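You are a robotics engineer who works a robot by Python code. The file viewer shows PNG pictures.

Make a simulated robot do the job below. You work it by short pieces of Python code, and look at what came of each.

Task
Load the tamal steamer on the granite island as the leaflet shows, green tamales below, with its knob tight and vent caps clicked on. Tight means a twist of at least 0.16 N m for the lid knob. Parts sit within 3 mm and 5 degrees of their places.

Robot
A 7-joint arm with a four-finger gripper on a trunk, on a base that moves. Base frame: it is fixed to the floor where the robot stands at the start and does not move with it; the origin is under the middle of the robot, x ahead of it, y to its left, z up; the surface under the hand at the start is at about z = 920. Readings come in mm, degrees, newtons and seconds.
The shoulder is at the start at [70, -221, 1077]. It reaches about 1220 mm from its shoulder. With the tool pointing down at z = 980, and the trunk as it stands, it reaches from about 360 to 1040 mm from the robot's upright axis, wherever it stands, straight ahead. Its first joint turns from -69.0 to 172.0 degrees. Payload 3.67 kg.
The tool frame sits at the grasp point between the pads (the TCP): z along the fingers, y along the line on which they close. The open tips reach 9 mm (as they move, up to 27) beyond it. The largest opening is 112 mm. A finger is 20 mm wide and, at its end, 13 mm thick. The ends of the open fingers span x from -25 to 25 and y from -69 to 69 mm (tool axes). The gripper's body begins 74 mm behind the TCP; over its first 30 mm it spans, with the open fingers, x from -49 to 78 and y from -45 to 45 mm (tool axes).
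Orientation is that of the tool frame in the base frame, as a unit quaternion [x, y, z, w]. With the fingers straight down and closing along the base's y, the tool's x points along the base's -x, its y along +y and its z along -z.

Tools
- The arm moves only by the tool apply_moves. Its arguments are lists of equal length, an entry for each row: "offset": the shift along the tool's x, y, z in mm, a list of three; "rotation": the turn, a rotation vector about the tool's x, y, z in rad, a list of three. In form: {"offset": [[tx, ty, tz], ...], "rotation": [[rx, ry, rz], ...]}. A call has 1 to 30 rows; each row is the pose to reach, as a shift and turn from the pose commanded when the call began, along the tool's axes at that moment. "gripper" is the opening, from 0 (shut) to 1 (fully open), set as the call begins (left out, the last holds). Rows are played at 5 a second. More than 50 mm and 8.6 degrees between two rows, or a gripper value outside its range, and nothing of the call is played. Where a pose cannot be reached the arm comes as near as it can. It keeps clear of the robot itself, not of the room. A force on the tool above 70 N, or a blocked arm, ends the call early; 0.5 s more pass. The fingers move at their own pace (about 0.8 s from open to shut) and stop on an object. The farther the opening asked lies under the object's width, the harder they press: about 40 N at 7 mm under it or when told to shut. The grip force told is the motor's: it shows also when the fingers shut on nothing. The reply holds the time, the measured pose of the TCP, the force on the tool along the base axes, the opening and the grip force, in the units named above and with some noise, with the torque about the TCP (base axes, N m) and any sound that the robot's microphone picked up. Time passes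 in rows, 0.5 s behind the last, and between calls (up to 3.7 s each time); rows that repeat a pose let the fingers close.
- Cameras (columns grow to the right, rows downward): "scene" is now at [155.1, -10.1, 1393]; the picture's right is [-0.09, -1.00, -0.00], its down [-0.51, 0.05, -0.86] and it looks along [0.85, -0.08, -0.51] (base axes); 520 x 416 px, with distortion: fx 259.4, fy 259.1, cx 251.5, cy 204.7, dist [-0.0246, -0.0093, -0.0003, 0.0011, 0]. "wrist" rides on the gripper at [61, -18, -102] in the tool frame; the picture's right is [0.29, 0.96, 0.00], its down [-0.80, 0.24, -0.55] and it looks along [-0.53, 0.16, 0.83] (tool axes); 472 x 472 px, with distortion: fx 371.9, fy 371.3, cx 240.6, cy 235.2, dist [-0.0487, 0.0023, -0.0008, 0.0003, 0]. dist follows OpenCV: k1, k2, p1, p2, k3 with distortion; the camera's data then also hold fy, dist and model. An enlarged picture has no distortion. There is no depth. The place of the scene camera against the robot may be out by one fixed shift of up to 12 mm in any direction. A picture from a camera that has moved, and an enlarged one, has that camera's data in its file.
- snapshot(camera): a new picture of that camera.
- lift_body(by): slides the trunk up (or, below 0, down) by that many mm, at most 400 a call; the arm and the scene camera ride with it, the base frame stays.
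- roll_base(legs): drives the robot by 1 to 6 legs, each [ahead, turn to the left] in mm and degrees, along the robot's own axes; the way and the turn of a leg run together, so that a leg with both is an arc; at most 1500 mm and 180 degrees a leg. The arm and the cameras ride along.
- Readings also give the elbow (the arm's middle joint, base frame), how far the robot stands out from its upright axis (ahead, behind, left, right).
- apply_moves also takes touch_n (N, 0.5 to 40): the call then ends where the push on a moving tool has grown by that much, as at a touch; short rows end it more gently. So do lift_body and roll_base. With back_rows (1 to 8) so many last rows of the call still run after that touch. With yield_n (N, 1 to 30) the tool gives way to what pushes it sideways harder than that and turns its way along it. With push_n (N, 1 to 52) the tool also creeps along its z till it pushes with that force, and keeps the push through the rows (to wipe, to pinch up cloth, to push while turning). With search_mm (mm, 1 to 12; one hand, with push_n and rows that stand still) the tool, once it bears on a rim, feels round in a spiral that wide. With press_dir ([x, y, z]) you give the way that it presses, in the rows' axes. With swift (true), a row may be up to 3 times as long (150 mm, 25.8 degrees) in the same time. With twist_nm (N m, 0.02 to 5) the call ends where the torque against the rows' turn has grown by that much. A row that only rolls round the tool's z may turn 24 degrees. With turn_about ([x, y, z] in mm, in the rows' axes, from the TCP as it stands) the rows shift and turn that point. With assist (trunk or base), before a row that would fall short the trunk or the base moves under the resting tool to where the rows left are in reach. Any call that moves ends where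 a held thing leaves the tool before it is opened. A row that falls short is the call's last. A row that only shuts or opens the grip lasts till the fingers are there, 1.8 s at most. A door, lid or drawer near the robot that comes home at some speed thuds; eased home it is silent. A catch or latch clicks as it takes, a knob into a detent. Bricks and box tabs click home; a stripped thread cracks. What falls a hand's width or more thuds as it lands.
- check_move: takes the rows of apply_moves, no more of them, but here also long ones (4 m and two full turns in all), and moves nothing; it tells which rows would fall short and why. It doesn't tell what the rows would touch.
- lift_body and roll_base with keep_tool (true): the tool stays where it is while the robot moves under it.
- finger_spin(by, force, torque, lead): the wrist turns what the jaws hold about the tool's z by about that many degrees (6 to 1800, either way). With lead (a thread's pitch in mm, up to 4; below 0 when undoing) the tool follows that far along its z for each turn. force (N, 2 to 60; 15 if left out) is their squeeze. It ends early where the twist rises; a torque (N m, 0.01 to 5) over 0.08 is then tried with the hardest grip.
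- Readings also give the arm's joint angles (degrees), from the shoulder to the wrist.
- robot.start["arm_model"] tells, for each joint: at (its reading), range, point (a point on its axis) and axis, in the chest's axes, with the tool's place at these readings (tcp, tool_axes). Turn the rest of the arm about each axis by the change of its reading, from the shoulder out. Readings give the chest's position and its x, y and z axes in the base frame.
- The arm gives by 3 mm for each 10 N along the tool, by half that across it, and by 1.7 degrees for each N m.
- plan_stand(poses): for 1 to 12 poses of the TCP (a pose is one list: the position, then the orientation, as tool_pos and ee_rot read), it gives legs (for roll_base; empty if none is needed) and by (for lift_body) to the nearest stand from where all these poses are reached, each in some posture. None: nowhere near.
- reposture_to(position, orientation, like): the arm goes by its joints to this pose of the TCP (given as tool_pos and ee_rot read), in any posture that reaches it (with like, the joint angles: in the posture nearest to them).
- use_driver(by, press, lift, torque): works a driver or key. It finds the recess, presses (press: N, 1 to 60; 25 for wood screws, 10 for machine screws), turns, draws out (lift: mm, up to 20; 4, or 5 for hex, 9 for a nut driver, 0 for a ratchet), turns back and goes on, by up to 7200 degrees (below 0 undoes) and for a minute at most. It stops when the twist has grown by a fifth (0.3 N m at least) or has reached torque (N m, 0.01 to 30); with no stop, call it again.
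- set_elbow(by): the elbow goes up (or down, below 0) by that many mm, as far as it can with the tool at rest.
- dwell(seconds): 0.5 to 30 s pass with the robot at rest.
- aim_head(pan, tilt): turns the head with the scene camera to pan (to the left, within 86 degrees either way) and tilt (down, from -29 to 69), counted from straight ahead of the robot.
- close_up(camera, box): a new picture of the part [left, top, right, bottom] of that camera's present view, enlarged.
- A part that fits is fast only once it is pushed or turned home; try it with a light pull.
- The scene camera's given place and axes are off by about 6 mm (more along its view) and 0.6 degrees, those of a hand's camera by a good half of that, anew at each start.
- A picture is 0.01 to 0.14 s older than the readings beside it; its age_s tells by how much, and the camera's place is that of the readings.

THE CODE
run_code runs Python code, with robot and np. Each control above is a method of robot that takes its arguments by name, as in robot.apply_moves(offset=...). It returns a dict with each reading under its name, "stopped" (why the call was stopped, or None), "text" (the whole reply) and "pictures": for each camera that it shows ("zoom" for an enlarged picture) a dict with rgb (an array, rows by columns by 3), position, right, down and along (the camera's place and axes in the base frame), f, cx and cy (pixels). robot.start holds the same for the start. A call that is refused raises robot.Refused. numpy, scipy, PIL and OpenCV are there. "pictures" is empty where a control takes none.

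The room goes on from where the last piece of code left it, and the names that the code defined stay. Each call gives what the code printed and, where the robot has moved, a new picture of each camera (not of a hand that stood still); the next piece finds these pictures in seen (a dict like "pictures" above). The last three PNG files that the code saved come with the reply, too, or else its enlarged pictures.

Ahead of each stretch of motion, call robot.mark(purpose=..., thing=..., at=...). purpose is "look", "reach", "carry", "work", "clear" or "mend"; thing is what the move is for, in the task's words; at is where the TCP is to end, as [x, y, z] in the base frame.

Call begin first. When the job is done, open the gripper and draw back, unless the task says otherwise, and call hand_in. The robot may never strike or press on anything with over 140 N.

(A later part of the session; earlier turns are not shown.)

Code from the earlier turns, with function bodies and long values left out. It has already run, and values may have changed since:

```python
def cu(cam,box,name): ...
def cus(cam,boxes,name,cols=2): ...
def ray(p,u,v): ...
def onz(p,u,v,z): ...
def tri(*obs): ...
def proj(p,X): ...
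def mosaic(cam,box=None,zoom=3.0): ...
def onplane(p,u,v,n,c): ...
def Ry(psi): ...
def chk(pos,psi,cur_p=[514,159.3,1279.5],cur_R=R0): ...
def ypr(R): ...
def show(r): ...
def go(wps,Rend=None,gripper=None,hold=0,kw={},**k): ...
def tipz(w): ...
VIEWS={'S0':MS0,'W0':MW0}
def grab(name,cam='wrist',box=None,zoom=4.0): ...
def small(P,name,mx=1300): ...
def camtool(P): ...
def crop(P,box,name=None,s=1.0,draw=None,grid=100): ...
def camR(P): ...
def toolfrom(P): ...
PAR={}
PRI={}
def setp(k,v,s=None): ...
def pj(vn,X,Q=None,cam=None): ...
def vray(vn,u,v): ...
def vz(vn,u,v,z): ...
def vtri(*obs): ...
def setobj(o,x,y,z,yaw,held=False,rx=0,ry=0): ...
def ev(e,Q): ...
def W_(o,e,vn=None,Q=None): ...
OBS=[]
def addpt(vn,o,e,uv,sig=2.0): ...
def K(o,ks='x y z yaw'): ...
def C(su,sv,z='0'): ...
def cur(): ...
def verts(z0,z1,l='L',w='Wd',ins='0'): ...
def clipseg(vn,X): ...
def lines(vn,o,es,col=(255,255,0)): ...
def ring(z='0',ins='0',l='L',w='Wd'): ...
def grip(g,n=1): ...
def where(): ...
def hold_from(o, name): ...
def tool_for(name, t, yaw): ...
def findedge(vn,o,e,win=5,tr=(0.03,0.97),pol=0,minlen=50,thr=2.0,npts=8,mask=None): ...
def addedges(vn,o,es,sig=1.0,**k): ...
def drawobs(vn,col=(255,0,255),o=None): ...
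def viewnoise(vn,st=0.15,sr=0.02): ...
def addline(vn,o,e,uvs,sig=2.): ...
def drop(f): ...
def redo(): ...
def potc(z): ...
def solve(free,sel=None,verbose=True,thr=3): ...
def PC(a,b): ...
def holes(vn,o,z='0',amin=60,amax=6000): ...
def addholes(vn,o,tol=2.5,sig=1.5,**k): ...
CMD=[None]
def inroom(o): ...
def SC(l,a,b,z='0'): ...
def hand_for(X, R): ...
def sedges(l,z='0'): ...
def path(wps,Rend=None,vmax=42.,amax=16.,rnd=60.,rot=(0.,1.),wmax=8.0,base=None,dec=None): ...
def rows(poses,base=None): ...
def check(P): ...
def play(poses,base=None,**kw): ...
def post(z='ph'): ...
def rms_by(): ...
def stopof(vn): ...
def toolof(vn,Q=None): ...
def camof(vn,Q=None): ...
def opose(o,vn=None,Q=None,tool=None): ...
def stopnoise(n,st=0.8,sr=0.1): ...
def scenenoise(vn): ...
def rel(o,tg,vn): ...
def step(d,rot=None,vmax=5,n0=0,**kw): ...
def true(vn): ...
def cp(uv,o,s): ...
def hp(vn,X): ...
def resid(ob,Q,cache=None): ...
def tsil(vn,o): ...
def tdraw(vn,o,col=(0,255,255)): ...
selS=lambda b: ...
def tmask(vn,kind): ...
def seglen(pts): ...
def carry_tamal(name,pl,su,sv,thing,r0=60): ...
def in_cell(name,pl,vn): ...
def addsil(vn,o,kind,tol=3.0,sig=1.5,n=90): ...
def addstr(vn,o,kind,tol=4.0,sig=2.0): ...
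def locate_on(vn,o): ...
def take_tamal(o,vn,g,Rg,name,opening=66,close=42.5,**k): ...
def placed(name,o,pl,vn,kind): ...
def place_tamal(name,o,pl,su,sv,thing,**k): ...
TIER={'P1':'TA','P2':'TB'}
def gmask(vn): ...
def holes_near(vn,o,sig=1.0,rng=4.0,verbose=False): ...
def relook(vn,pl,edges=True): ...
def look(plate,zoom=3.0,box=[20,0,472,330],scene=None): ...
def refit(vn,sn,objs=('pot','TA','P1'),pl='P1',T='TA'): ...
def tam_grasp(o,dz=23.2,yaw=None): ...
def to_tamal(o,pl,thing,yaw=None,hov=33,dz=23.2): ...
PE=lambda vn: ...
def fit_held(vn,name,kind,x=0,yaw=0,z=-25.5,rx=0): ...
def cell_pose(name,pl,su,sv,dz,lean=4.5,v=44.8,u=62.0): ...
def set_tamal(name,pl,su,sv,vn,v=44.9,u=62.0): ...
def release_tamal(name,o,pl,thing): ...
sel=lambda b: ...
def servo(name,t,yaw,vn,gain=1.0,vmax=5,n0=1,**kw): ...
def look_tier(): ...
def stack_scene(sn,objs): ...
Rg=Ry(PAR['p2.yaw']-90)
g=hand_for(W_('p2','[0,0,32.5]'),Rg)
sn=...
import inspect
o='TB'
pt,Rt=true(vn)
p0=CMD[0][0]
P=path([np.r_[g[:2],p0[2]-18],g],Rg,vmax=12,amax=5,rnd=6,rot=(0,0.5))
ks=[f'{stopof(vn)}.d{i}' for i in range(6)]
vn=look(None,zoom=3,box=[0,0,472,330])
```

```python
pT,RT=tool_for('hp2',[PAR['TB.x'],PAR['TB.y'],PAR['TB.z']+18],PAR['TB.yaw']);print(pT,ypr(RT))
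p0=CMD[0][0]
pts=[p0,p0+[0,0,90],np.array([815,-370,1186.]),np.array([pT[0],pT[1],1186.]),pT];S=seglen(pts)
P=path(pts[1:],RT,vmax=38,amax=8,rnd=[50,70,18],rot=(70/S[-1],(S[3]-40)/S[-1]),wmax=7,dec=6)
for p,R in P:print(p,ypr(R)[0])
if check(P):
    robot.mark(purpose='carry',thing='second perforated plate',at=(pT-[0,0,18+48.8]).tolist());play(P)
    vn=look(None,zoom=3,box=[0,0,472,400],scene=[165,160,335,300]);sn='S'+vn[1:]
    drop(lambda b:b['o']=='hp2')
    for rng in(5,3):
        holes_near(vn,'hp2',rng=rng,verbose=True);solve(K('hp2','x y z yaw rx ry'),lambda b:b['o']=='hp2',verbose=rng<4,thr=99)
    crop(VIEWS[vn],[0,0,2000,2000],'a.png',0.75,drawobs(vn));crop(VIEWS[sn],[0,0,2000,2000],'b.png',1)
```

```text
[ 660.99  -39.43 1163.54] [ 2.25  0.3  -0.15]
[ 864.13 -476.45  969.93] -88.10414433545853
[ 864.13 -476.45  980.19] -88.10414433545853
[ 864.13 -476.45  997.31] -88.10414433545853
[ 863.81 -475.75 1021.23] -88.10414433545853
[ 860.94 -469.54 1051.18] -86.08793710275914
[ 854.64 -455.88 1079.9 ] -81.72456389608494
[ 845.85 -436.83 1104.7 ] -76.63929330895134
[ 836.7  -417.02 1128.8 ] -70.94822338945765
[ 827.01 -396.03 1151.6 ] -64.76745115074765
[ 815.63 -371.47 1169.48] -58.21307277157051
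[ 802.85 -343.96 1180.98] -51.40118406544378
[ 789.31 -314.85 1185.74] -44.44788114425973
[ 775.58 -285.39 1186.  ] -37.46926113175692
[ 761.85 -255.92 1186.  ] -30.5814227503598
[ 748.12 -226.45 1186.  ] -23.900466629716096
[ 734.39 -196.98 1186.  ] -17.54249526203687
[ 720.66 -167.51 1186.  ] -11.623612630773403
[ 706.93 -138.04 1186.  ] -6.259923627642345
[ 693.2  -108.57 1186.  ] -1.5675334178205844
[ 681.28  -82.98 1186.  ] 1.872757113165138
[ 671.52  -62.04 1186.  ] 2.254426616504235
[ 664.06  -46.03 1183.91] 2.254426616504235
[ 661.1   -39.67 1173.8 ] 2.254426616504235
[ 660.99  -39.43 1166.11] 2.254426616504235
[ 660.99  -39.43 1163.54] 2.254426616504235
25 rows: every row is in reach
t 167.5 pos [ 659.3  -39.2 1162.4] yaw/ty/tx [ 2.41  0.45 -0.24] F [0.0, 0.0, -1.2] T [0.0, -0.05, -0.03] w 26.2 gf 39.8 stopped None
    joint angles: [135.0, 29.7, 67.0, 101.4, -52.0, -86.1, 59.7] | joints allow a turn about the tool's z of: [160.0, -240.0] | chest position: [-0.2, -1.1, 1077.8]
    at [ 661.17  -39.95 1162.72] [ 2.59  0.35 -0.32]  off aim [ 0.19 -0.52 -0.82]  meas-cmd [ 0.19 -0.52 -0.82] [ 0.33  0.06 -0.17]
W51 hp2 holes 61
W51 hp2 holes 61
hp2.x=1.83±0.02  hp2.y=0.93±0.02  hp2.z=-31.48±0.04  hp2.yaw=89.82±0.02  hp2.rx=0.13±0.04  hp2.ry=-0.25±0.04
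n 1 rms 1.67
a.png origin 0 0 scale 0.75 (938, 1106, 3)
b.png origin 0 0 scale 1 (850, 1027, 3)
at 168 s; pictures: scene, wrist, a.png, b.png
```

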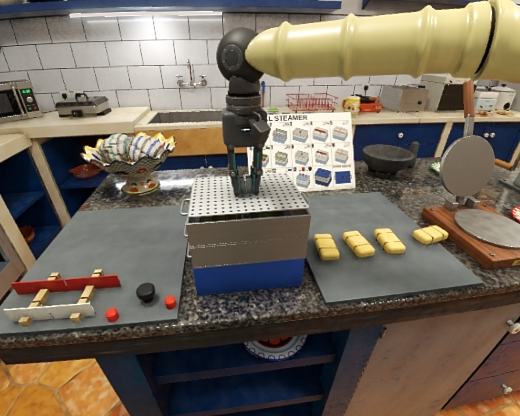

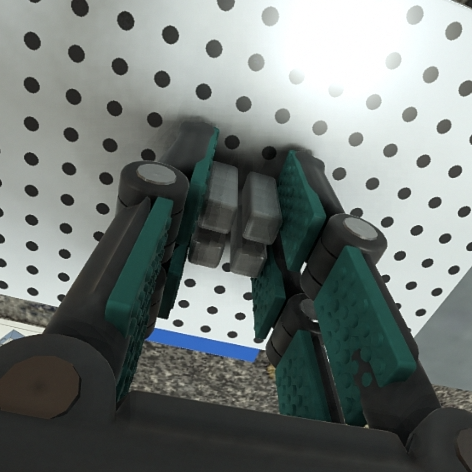

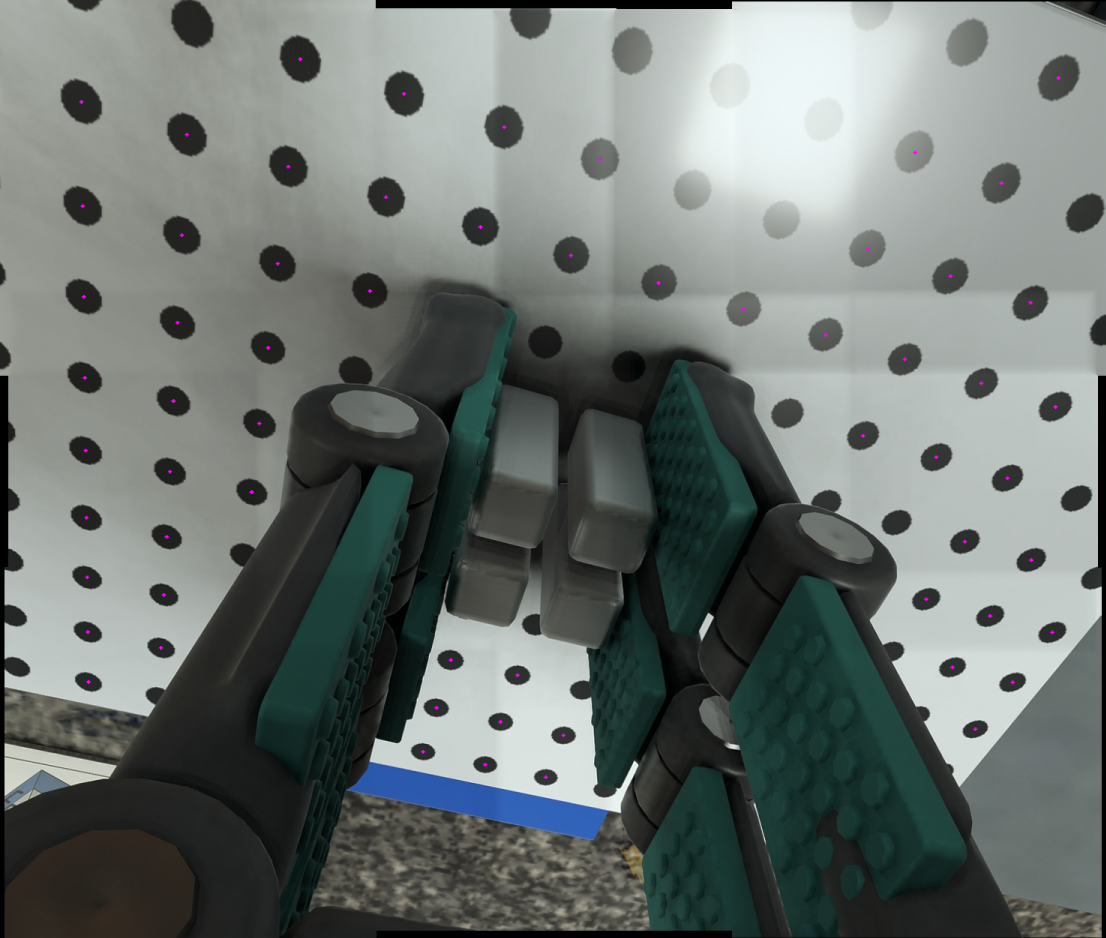

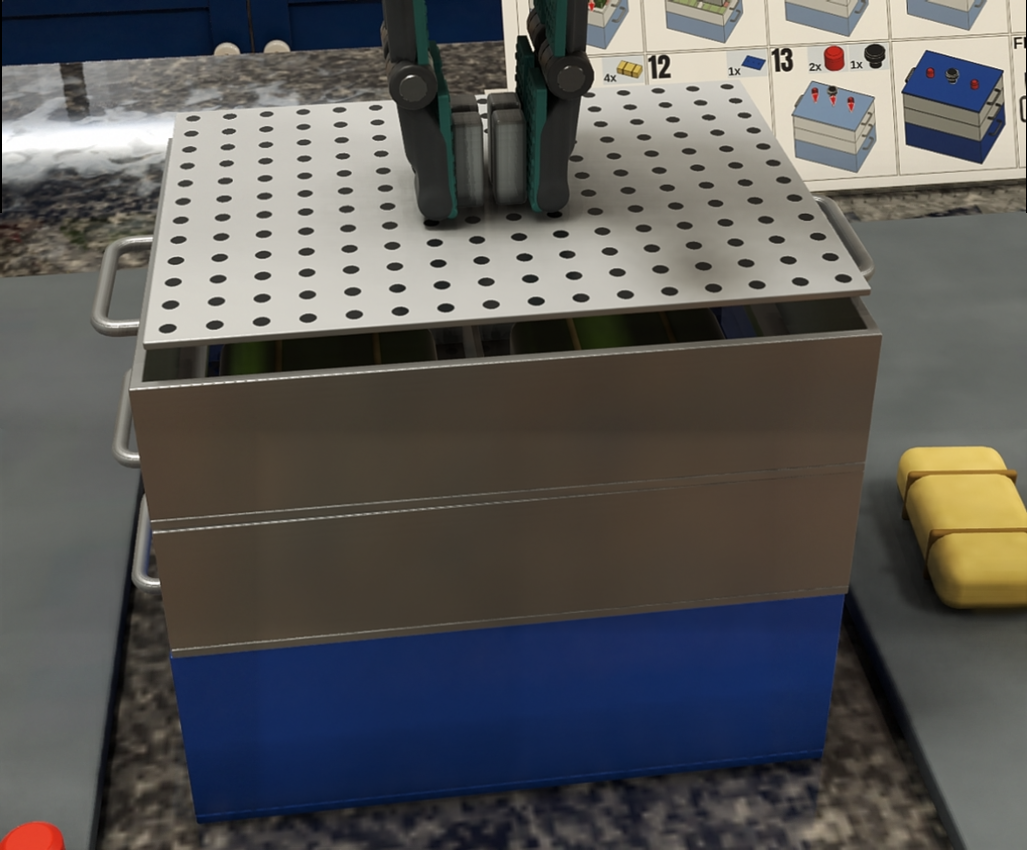

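```python
def pin_scene(sn,rim=(3,),tiers=('TA','TB'),T='TB'):
    kss=[f'{sn}.d{i}' for i in range(6)]
    for k in kss[:3]:PRI[k]=(0,0.5)
    addedges(sn,'pot',[ring('-Hp')[3]]+verts('0','-Hp')[::3],win=4,minlen=80,tr=(0.1,0.97))
    for o in tiers:addedges(sn,o,verts('0','-Ht')[::3],win=4,minlen=60,tr=(0.15,0.9))
    addedges(sn,T,[ring()[i] for i in rim]+[ring('0','tw')[i] for i in rim],win=3,minlen=100,tr=(0.1,0.9))
    solve(kss,lambda b:b['vn']==sn and b['o'] in('pot',)+tuple(tiers),verbose=True);print('scene corr',np.array([PAR[k] for k in kss]))
pin_scene(sn)
ks=[f'{stopof(vn)}.d{i}' for i in range(6)];print(stopof(sn),stopof(vn))
for k in ks[:3]:PRI[k]=(0,1.2)
for rng in(4,2.5):
    holes_near(sn,'hp2',rng=rng,verbose=True);solve(ks,lambda b:b['vn']==sn and b['o']=='hp2',verbose=rng<3,thr=99)
print([round(PAR[k],2) for k in ks]);true(vn);rel('hp2','TB',vn)
crop(VIEWS[sn],[60,50,960,700],'b.png',1.5,drawobs(sn))
```

```text
n 9 rms 1.17
scene corr [-0.17  0.25 -0.85 -0.04 -0.01  0.01]
T51 T51
S51 hp2 holes 27
S51 hp2 holes 154

n 1 rms 0.32
[-2.49, 0.12, -0.92, 0.05, 0.09, -0.08]
true [ 658.69  -39.82 1161.8 ] [ 2.5   0.44 -0.26] true-cmd [-2.3  -0.39 -1.74] [ 0.25  0.14 -0.12]
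hp2 minus TB [-2.39 -0.45 16.28] [ 0.25  0.19 -0.12]
b.png origin 60 50 scale 1.5 (975, 1350, 3)
at 168 s; pictures: b.png
```

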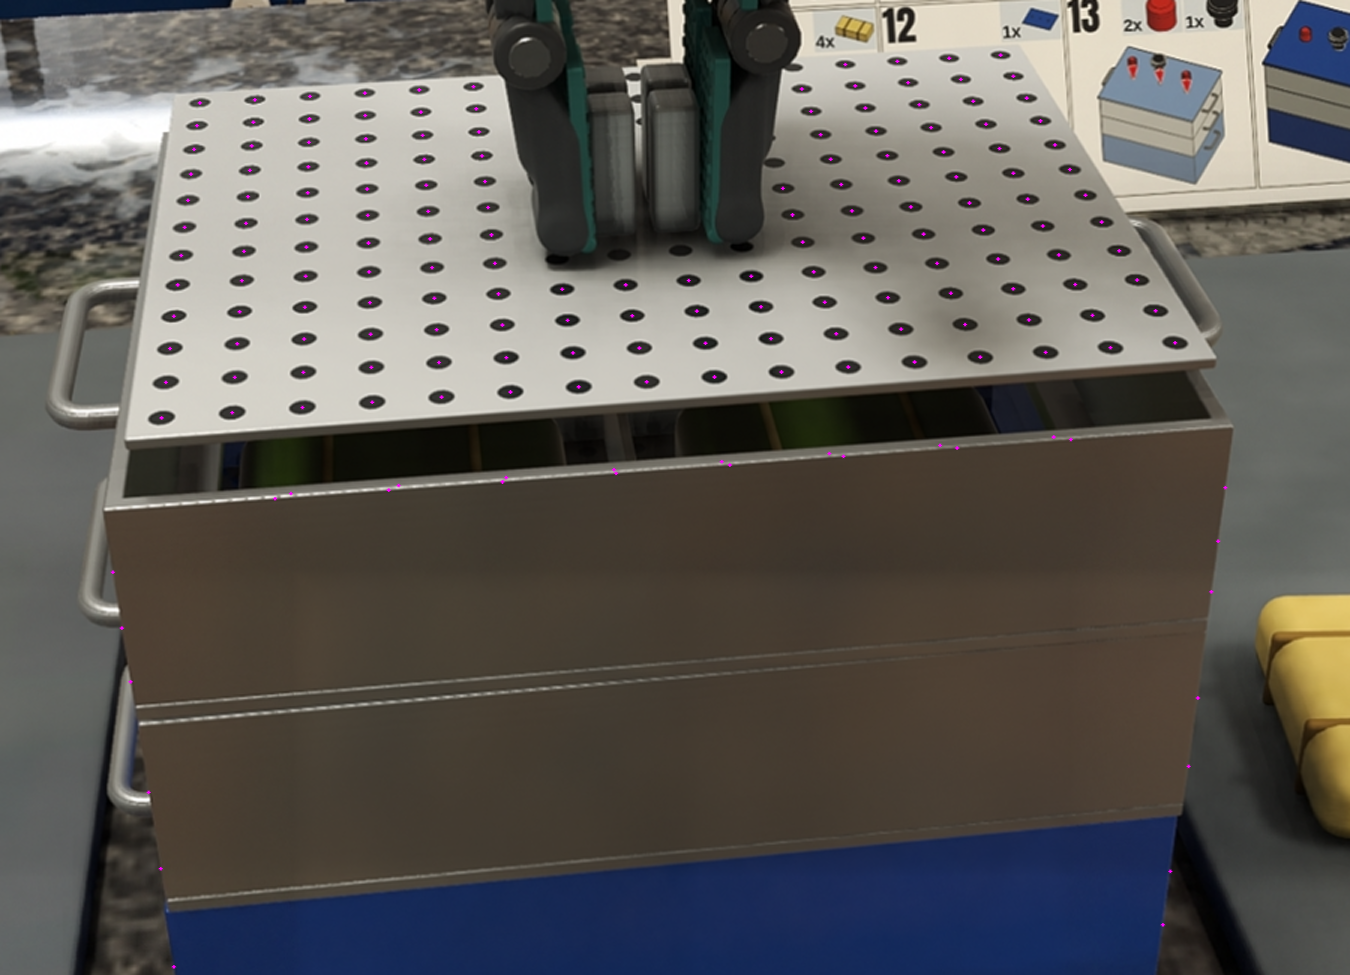

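```python
def plate_rel(name='hp2',T='TB'):
    vn=look(None,zoom=3,box=[0,0,472,400],scene=[165,160,335,300]);sn='S'+vn[1:]
    pin_scene(sn);ks=[f'{stopof(vn)}.d{i}' for i in range(6)]
    for k in ks[:3]:PRI[k]=(0,1.2)
    for rng in(5,4,2.5):
        holes_near(sn,name,rng=rng,verbose=True);solve(ks,lambda b:b['vn']==sn and b['o']==name,verbose=rng<3,thr=99)
    print([round(PAR[k],2) for k in ks]);true(vn);d,e=rel(name,T,vn)
    crop(VIEWS[sn],[60,50,960,700],'b.png',1.5,drawobs(sn));return vn,sn,d,e
step([2.2,0.45,-10.5],rot=[-0.2,-0.1,0.05],n0=1,vmax=4)
vn,sn,d,e=plate_rel()
```

```text
t 168.6 pos [ 661.8  -40.1 1153.3] yaw/ty/tx [ 2.41  0.45 -0.24] F [-0.7, -0.7, -1.6] T [0.01, 0.0, 0.02] w 26.2 gf 39.9 stopped None
    joint angles: [134.1, 29.9, 67.1, 101.8, -52.8, -85.5, 59.9] | joints allow a turn about the tool's z of: [160.0, -240.0] | chest position: [0.7, -0.5, 1078.5]
    at [ 662.45  -39.88 1150.7 ] [ 2.66  0.35 -0.37]  off aim [-0.73 -0.9  -2.34]  meas-cmd [-0.73 -0.9  -2.34] [ 0.6   0.15 -0.28]

n 9 rms 1.16
scene corr [-0.52  0.29 -0.98 -0.04 -0.02  0.01]
S52 hp2 holes 154
S52 hp2 holes 154
S52 hp2 holes 154

n 1 rms 0.29
[-1.39, 0.26, 1.01, 0.12, 0.1, -0.13]
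true [ 661.07  -39.61 1151.71] [ 2.53  0.45 -0.25] true-cmd [-2.12 -0.63 -1.33] [ 0.48  0.25 -0.16]
hp2 minus TB [-0.02 -0.24  6.18] [ 0.28  0.2  -0.11]
b.png origin 60 50 scale 1.5 (975, 1350, 3)
at 169 s; pictures: scene, wrist, b.png
```

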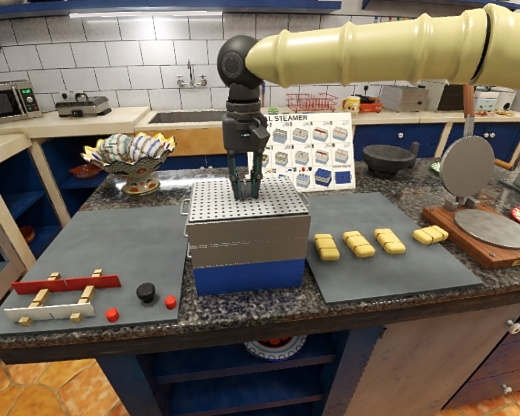

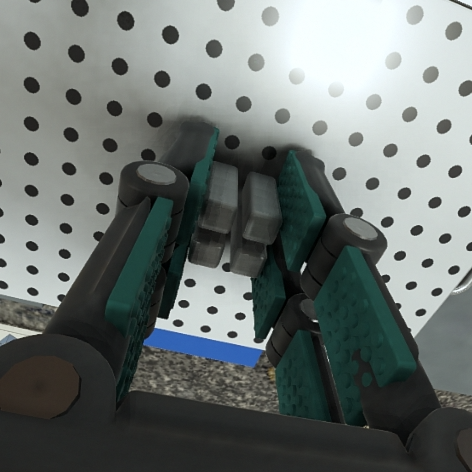

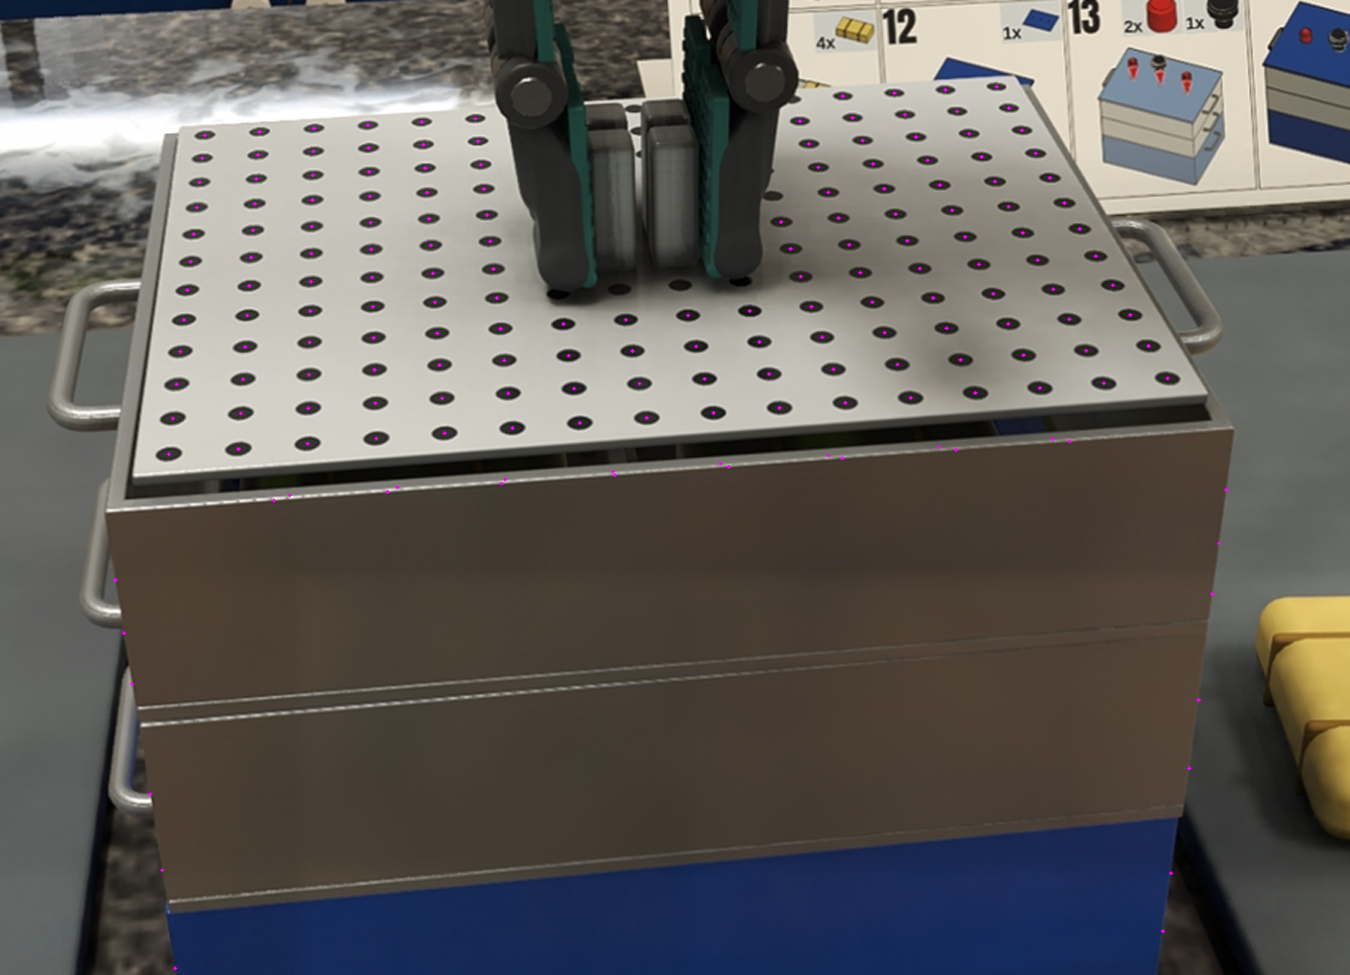

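```python
step([0,0.1,-56.5],rot=[-0.2,0,0],n0=1,vmax=5,touch_n=4)
vn,sn,d,e=plate_rel()
```

```text
t 171.8 pos [ 661.6  -39.4 1099.5] yaw/ty/tx [ 2.06 -0.12 -0.23] F [0.1, -0.3, -0.8] T [0.01, 0.05, -0.06] w 26.2 gf 39.8 stopped stopped in row 12: the force on the tool changed by as much as was asked; the commanded pose now lies on the row's line, as far along as the tool got
    joint angles: [132.3, 30.1, 64.6, 105.3, -55.7, -80.6, 62.0] | joints allow a turn about the tool's z of: [170.0, -240.0] | chest position: [0.6, -0.3, 1078.1] | stopped in row 12: the force on the tool changed by as much as was asked; the commanded pose now lies on the row's line, as far along as the tool got
    at [ 661.72  -38.98 1097.57] [ 2.09 -0.07 -0.27]  off aim [-1.47 -0.1   1.03]  meas-cmd [-1.47 -0.1   0.  ] [ 0.24 -0.26 -0.17]

n 9 rms 1.88
   big S53 TB e [[-1*(L/2-(tw)),1*(Wd/2-(tw)),0],[1*(L/2-(tw)),1*(Wd/2-(tw)),0]] [-4.94 -4.99 -5.05 -5.09 -5.05 -5.03 -4.98 -4.97]
scene corr [-0.24  0.21 -1.06 -0.04 -0.01  0.01]
S53 hp2 holes 71
S53 hp2 holes 71
S53 hp2 holes 71

n 1 rms 0.38
[-1.02, 0.04, 0.17, 0.08, 0.13, -0.05]
true [ 660.7   -38.94 1097.75] [ 2.05  0.07 -0.19] true-cmd [-2.49 -0.06  0.17] [ 0.19 -0.13 -0.09]
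hp2 minus TB [ -0.17   0.46 -47.76] [-0.2  -0.18 -0.04]
b.png origin 60 50 scale 1.5 (975, 1350, 3)
at 172 s; pictures: scene, wrist, b.png
```

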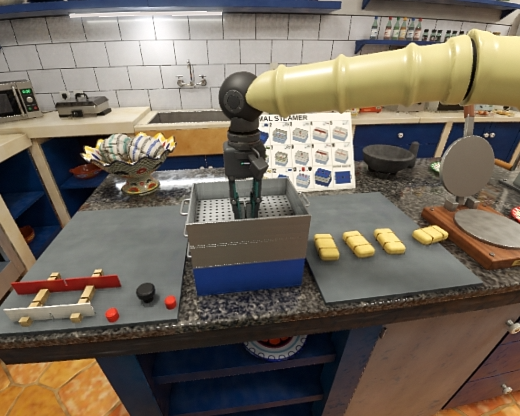

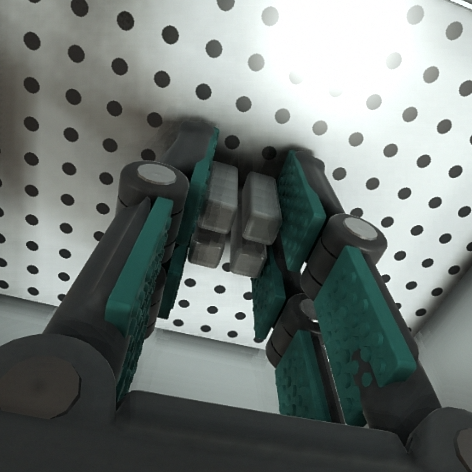

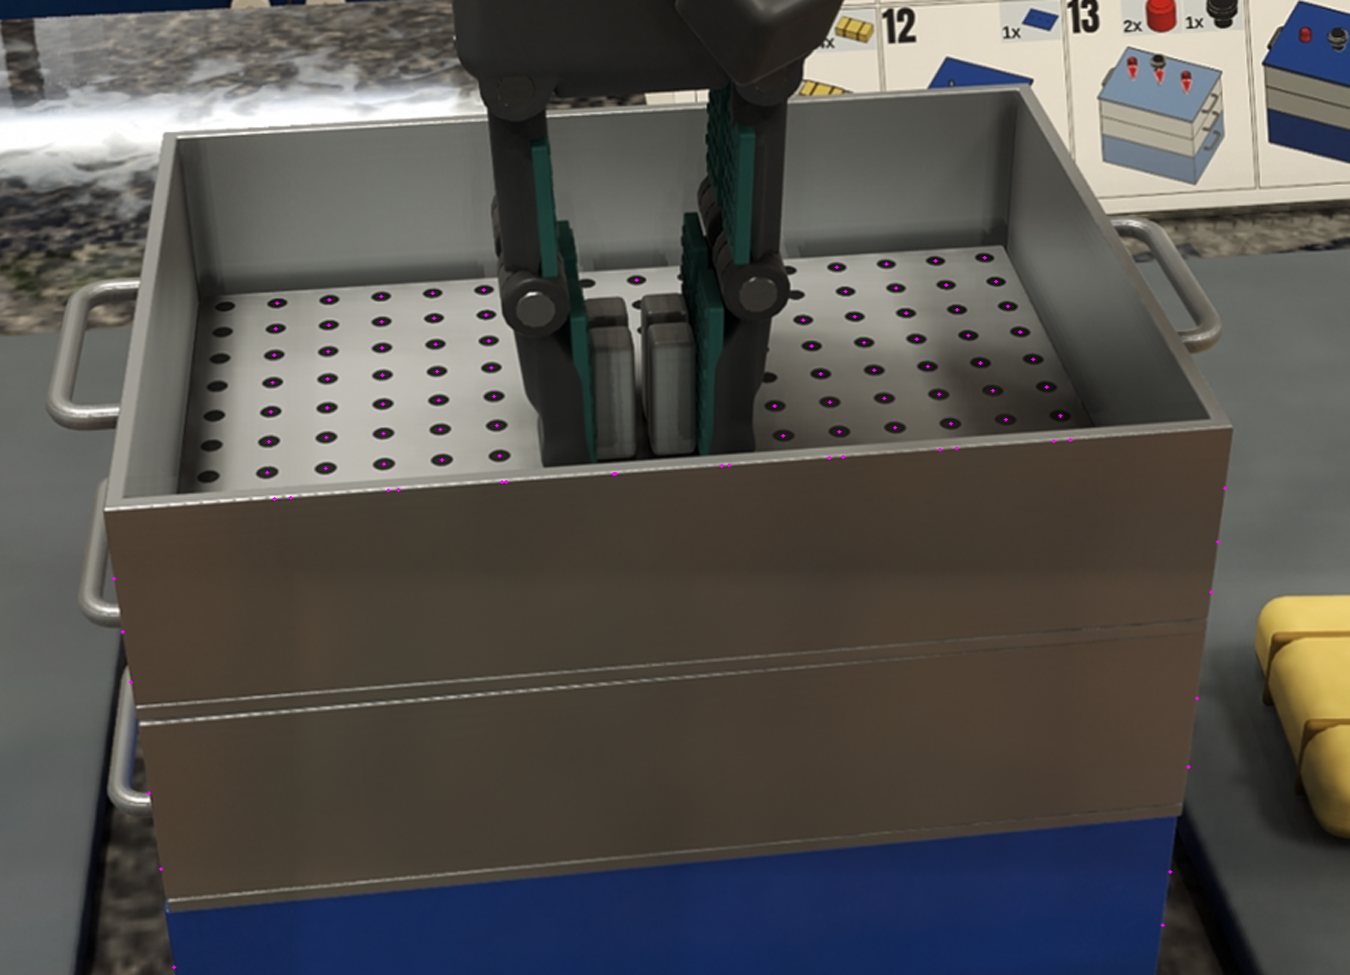

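```python
t,R=opose('hp2',vn);setobj('P2',t[0],t[1],PAR['TB.z']-48.7,np.degrees(np.arctan2(R[1,0],R[0,0])))
robot.mark(purpose='clear',thing='second perforated plate',at=(CMD[0][0]+[0,0,75]).tolist())
grip(0.34)
vn=look(None,zoom=3,box=[0,0,472,400],scene=[165,160,335,300]);sn='S'+vn[1:]
pin_scene(sn,rim=(3,));drop(lambda b:b['vn']==sn and b['o']=='TB' and b['e']==ring('0','tw')[3])
addedges(sn,'TB',[ring()[0],ring()[2],ring('0','tw')[0],ring('0','tw')[2]],win=3,minlen=100,tr=(0.1,0.9))
solve([f'{sn}.d{i}' for i in range(6)],lambda b:b['vn']==sn and b['o'] in('pot','TA','TB'))
print([round(PAR[f'{sn}.d{i}'],2) for i in range(6)])
holes_near(sn,'P2',rng=3,verbose=True)
for k in K('P2'):PRI[k]=(PAR[k],dict(x=1,y=1,z=0.3,w=0.5)[k[-1]])
solve(K('P2'),lambda b:b['vn']==sn and b['o']=='P2');rel('P2','TB',sn)
relook(vn,'P2');true(vn)
```

```text
t 172.5 pos [ 661.7  -39.1 1098.7] yaw/ty/tx [ 2.06 -0.   -0.23] F [-0.9, -0.5, 0.1] T [0.02, 0.01, -0.02] w 37.8 gf 0.0 stopped None
    mean force: [-0.02, -0.02, -0.24] | joint angles: [132.3, 30.1, 64.6, 105.4, -55.7, -80.6, 62.1] | joints allow a turn about the tool's z of: [170.0, -240.0] | chest position: [0.5, -0.3, 1078.2]

n 9 rms 1.88
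   big S54 TB e [[-1*(L/2-(tw)),1*(Wd/2-(tw)),0],[1*(L/2-(tw)),1*(Wd/2-(tw)),0]] [-4.91 -4.99 -5.03 -5.09 -5.06 -5.03 -4.98 -4.98]
scene corr [-0.16  0.2  -1.02 -0.04 -0.01  0.01]

n 12 rms 0.52
[-0.14, 0.69, -0.52, -0.04, -0.01, 0.01]
S54 P2 holes 65
P2.x=662.58±0.27  P2.y=-37.98±0.07  P2.z=1065.54±0.17  P2.yaw=91.87±0.06
n 1 rms 0.51
P2 minus TB [ -0.05   0.52 -48.49] [-0.2  0.  -0. ]
W54 holes 52 hand correction [-0.96 -0.18 -0.25  0.04  0.01 -0.08] [('P2', 0.5)]
true [ 660.22  -38.74 1097.01] [ 2.02 -0.04 -0.23] true-cmd [-2.96  0.14 -0.56] [ 0.17 -0.24 -0.13]
at 173 s; pictures: scene, wrist, 1403_zoom.png, 1404_zoom.png, 1405_zoom.png
```

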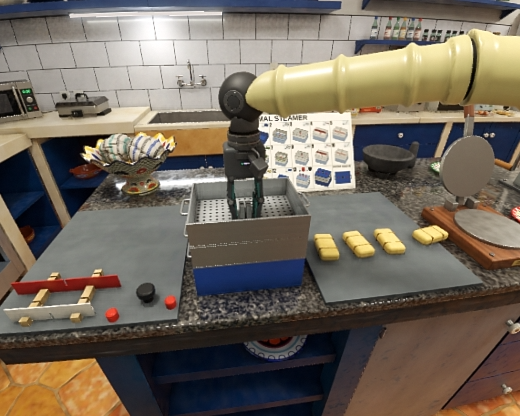

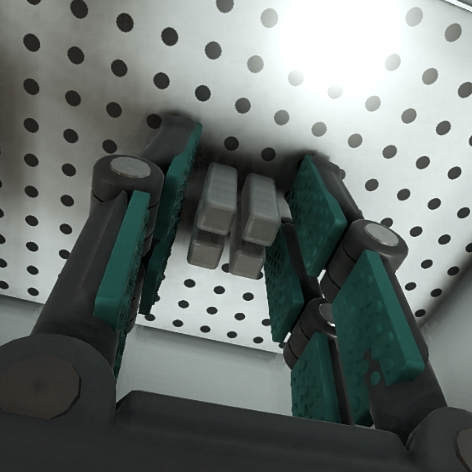

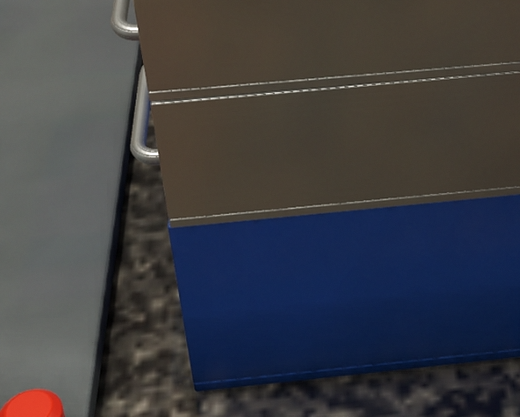

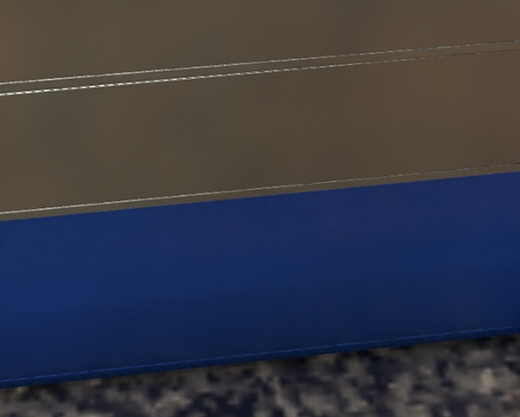

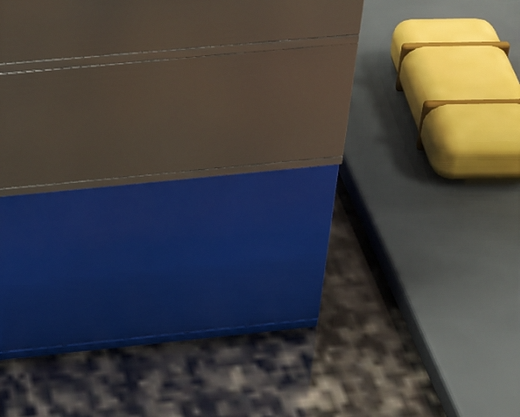

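```python
grab('S54b','scene',[0,255,200,345],6.0);print(stopof('S54b'))
s2='S54b'
for i in range(6):setp(f'{s2}.d{i}',PAR[f'S54.d{i}'],0.5 if i<3 else 0.05)
def srect(l):return sedges(l)+[f'[[{a}*{l}/2,st/2,0],[{a}*{l}/2,st/2,-sh]]' for a in(1,-1)]+[f'[[-{l}/2,st/2,-sh],[{l}/2,st/2,-sh]]']
crop(VIEWS[s2],[0,0,2000,2000],'a.png',1.1,lines(s2,'r1',srect('RL'))+lines(s2,'w1',srect('SL')))
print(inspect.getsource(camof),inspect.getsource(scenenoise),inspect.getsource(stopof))
```

```text
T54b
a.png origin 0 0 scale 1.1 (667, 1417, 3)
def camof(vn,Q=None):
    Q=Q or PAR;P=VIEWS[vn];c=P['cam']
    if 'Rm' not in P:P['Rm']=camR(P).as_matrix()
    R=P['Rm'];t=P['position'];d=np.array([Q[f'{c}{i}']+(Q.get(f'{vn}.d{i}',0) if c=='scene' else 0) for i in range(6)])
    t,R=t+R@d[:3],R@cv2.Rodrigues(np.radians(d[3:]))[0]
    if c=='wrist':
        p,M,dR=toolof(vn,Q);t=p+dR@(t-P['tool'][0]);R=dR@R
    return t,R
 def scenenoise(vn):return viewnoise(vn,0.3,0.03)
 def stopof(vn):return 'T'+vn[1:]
at 173 s; pictures: a.png
```

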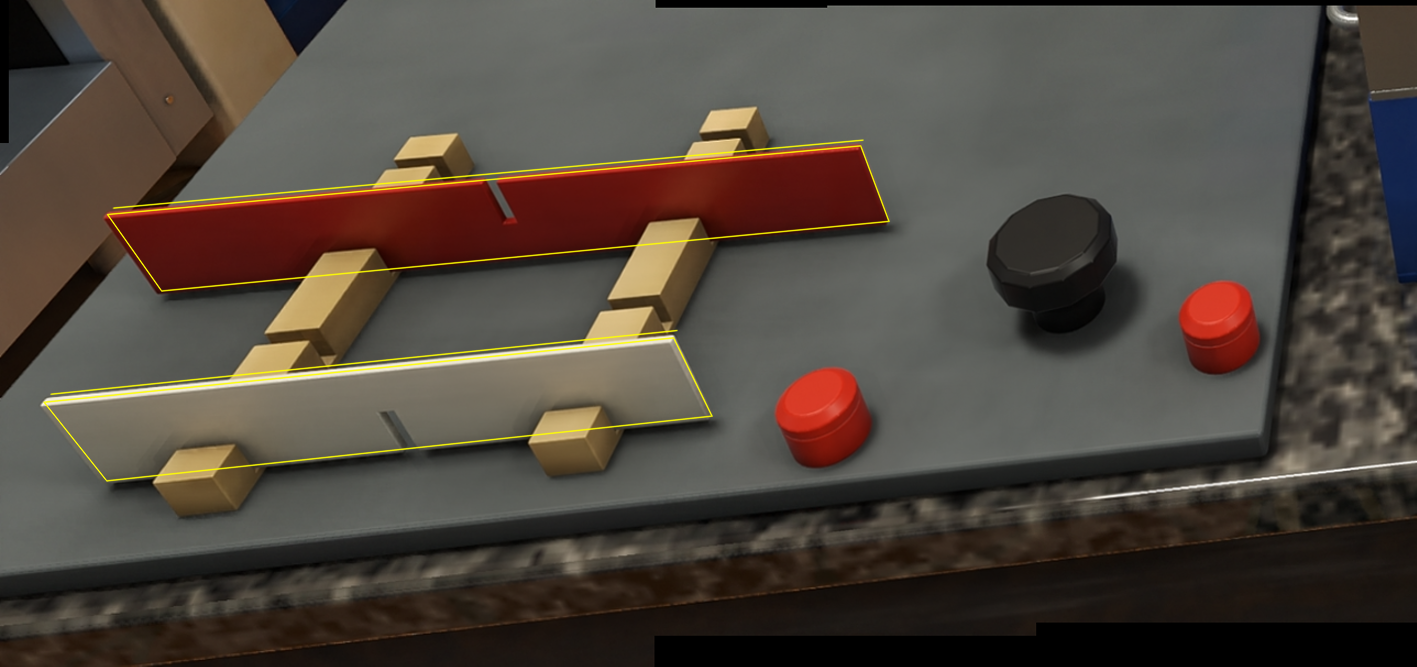

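```python
def strip_grasp(o,u,dz=8.2):
    Rg=Ry(PAR[o+'.yaw']-180);return hand_for(W_(o,np.array([u,0,dz])),Rg),Rg
def rezero(vn,k=1.0):
    p,M,_=toolof(vn);CMD[0]=(CMD[0][0]+k*(p-CMD[0][0]),CMD[0][1])
rezero(vn,0.6)
g,Rg=strip_grasp('r1',-44);print(g,ypr(Rg))
p0=CMD[0][0];h=g+[0,0,33]
pts=[p0,np.array([p0[0],p0[1],1178.]),np.array([625,215,1165.]),np.array([h[0],h[1],1075]),h];S=seglen(pts)
P=path(pts[1:],Rg,vmax=42,amax=10,rnd=[30,60,50],rot=(55/S[-1],0.9),wmax=8.4,dec=9)
for p,R in P:print(p,ypr(R)[0])
if check(P+[(g,Rg)]):
    robot.mark(purpose='reach',thing='second red strip',at=g.tolist());play(P)
    vn=look(None,zoom=3,box=[0,0,472,400],scene=[0,215,200,345]);sn='S'+vn[1:]
    crop(VIEWS[vn],[0,0,2000,2000],'a.png',0.75,lines(vn,'r1',srect('RL'))+lines(vn,'w1',srect('SL')))
```

```text
[595.94 322.38 976.88] [-88.05   0.    -0.  ]
[ 661.41  -38.8  1100.99] 1.8541676617680678
[ 661.41  -38.8  1112.27] 1.8541676617680678
[ 661.41  -38.8  1131.06] 1.8541676617680678
[ 661.28  -37.92 1157.31] 0.871335873542433
[ 658.16  -16.14 1176.34] -4.042136826073484
[ 653.68   15.07 1175.24] -9.9553850722327
[ 649.2    46.28 1173.64] -16.68303702390372
[ 644.73   77.49 1172.04] -24.039720923330258
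[ 640.25  108.7  1170.44] -31.84006567983289
[ 635.77  139.91 1168.85] -39.8987014208333
[ 631.2   171.06 1166.61] -48.030259809102105
[ 626.01  201.41 1159.86] -56.04937399210869
[ 620.19  229.93 1147.76] -63.77067818510427
[ 613.96  255.74 1130.74] -71.00880703002143
[ 607.55  279.48 1110.95] -77.57839494823182
[ 601.55  301.63 1089.37] -83.29407568442066
[ 597.54  316.48 1063.26] -87.82345323968167
[ 596.1  321.8 1040.3] -88.05310568939836
[ 595.94  322.38 1023.41] -88.05310568939836
[ 595.94  322.38 1013.27] -88.05310568939836
[ 595.94  322.38 1009.88] -88.05310568939836
22 rows: every row is in reach
t 177.2 pos [ 596.8  321.5 1012.6] yaw/ty/tx [-87.73  -0.16   0.17] F [-0.1, 0.7, 0.0] T [-0.02, -0.02, 0.0] w 37.8 gf 0.1 stopped None
    joint angles: [139.9, -13.8, 54.2, 87.9, -28.7, -59.9, 154.2] | joints allow a turn about the tool's z of: [0.0, -350.0] | chest position: [0.5, 0.0, 1078.6]
    at [ 595.96  321.75 1011.94] [-87.7   -0.01   0.26]  off aim [ 0.02 -0.63  2.05]  meas-cmd [ 0.02 -0.63  2.05] [ 0.36 -0.01  0.26]
a.png origin 0 0 scale 0.75 (938, 1106, 3)
at 177 s; pictures: scene, wrist, a.png
```

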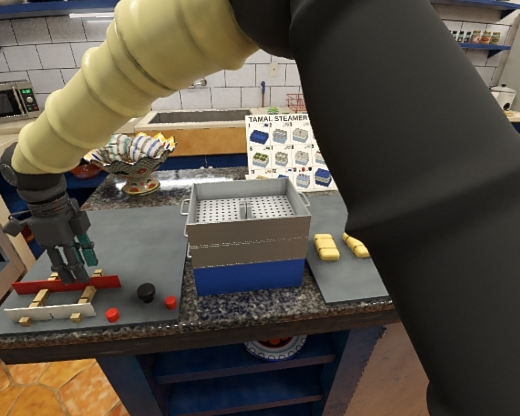

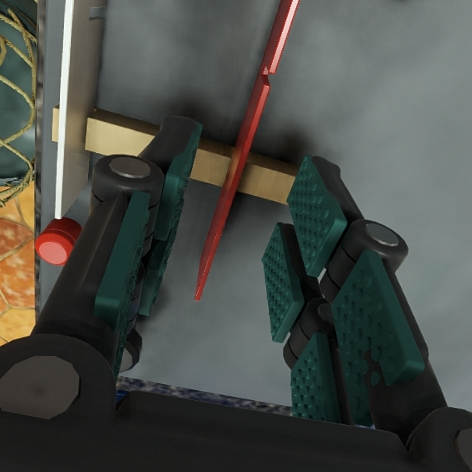

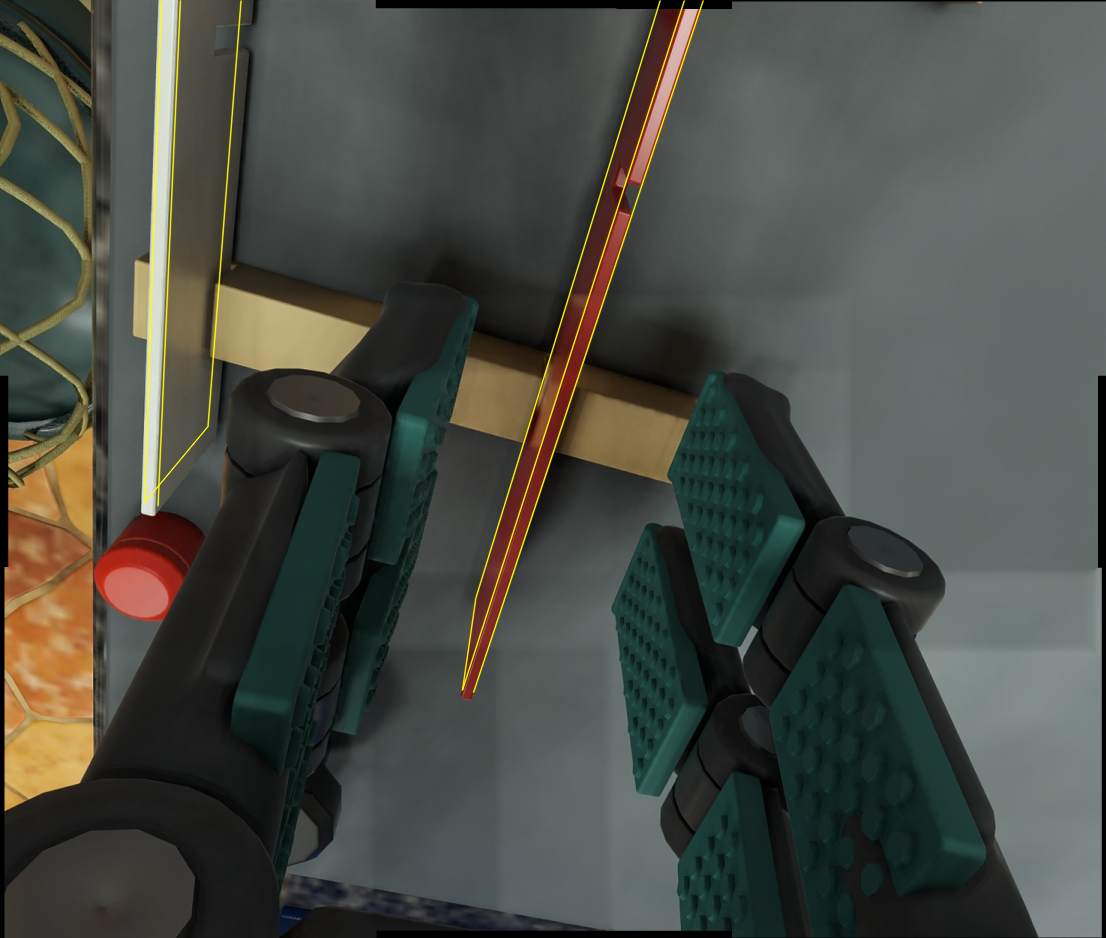

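```python
p0=CMD[0][0];play(path([g+[0,0,-0.8]],Rg,vmax=11,amax=5),gripper=0.165)
r=grip(0.0)
vn=look(None,zoom=3,box=[0,0,472,400])
setobj('hr1',-43.5,1.0,-8.5,179.9,True)
crop(VIEWS[vn],[0,0,2000,2000],'a.png',0.75,lines(vn,'hr1',srect('RL')))
print([ (b['o'],b['vn'],b['kind'],b['e']) for b in OBS if b['o'] in('hr2','hw2')])
```

```text
t 178.8 pos [595.5 322.1 978.5] yaw/ty/tx [-87.73  -0.16   0.17] F [0.0, -0.1, 0.1] T [-0.02, 0.0, -0.01] w 18.1 gf 0.1 stopped None
    joint angles: [138.4, -15.0, 52.8, 89.0, -29.3, -57.0, 154.7] | joints allow a turn about the tool's z of: [0.0, -350.0] | chest position: [0.5, 0.0, 1078.2]
    at [595.86 322.74 978.16] [-87.7   -0.02   0.14]  off aim [-0.08  0.36  2.07]  meas-cmd [-0.08  0.36  2.07] [ 0.35 -0.02  0.14]
t 179.3 pos [595.7 322.  978.4] yaw/ty/tx [-87.73  -0.16   0.17] F [0.4, -0.3, -0.6] T [0.03, -0.02, -0.01] w 2.5 gf 36.7 stopped None
    mean force: [0.06, 0.18, 0.08] | joint angles: [138.4, -15.0, 52.7, 89.0, -29.3, -56.9, 154.7] | joints allow a turn about the tool's z of: [0.0, -350.0] | chest position: [0.5, 0.0, 1078.2]
a.png origin 0 0 scale 0.75 (938, 1106, 3)
[('hr2', 'W9', 'p', '[nw/2,0,0]'), ('hr2', 'W9', 'p', '[-nw/2,0,0]'), ('hr2', 'W9', 'p', '[-RL/2,0,0]'), ('hr2', 'S9', 'p', '[RL/2,st/2,0]'), ('hr2', 'S9', 'p', '[-RL/2,st/2,0]'), ('hr2', 'S9', 'p', '[RL/2,st/2,-sh]'), ('hr2', 'S9', 'p', '[-RL/2,st/2,-sh]'), ('hr2', 'W9', 'e', '[[-RL/2,1*st/2,-sh],[RL/2,1*st/2,-sh]]'), ('hr2', 'W9', 'e', '[[-RL/2,-1*st/2,0],[RL/2,-1*st/2,0]]'), ('hr2', 'S9', 'e', '[[-RL/2,1*st/2,-sh],[RL/2,1*st/2,-sh]]'), ('hr2', 'S9', 'e', '[[-RL/2,-1*st/2,0],[RL/2,-1*st/2,0]]'), ('hw2', 'W14', 'p', '[nw/2,st/2,-sh]'), ('hw2', 'W14', 'p', '[-nw/2,st/2,-sh]'), ('hw2', 'S14', 'p', '[SL/2,0,0]'), ('hw2', 'S14', 'p', '[SL/2,0,-sh]'), ('hw2',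 'W14', 'e', '[[-SL/2,1*st/2,-sh],[SL/2,1*st/2,-sh]]'), ('hw2', 'W14', 'e', '[[-SL/2,-1*st/2,0],[SL/2,-1*st/2,0]]'), ('hw2', 'S14', 'e', '[[-SL/2,-1*st/2,0],[SL/2,-1*st/2,0]]')]
at 179 s; pictures: scene, wrist, a.png
```

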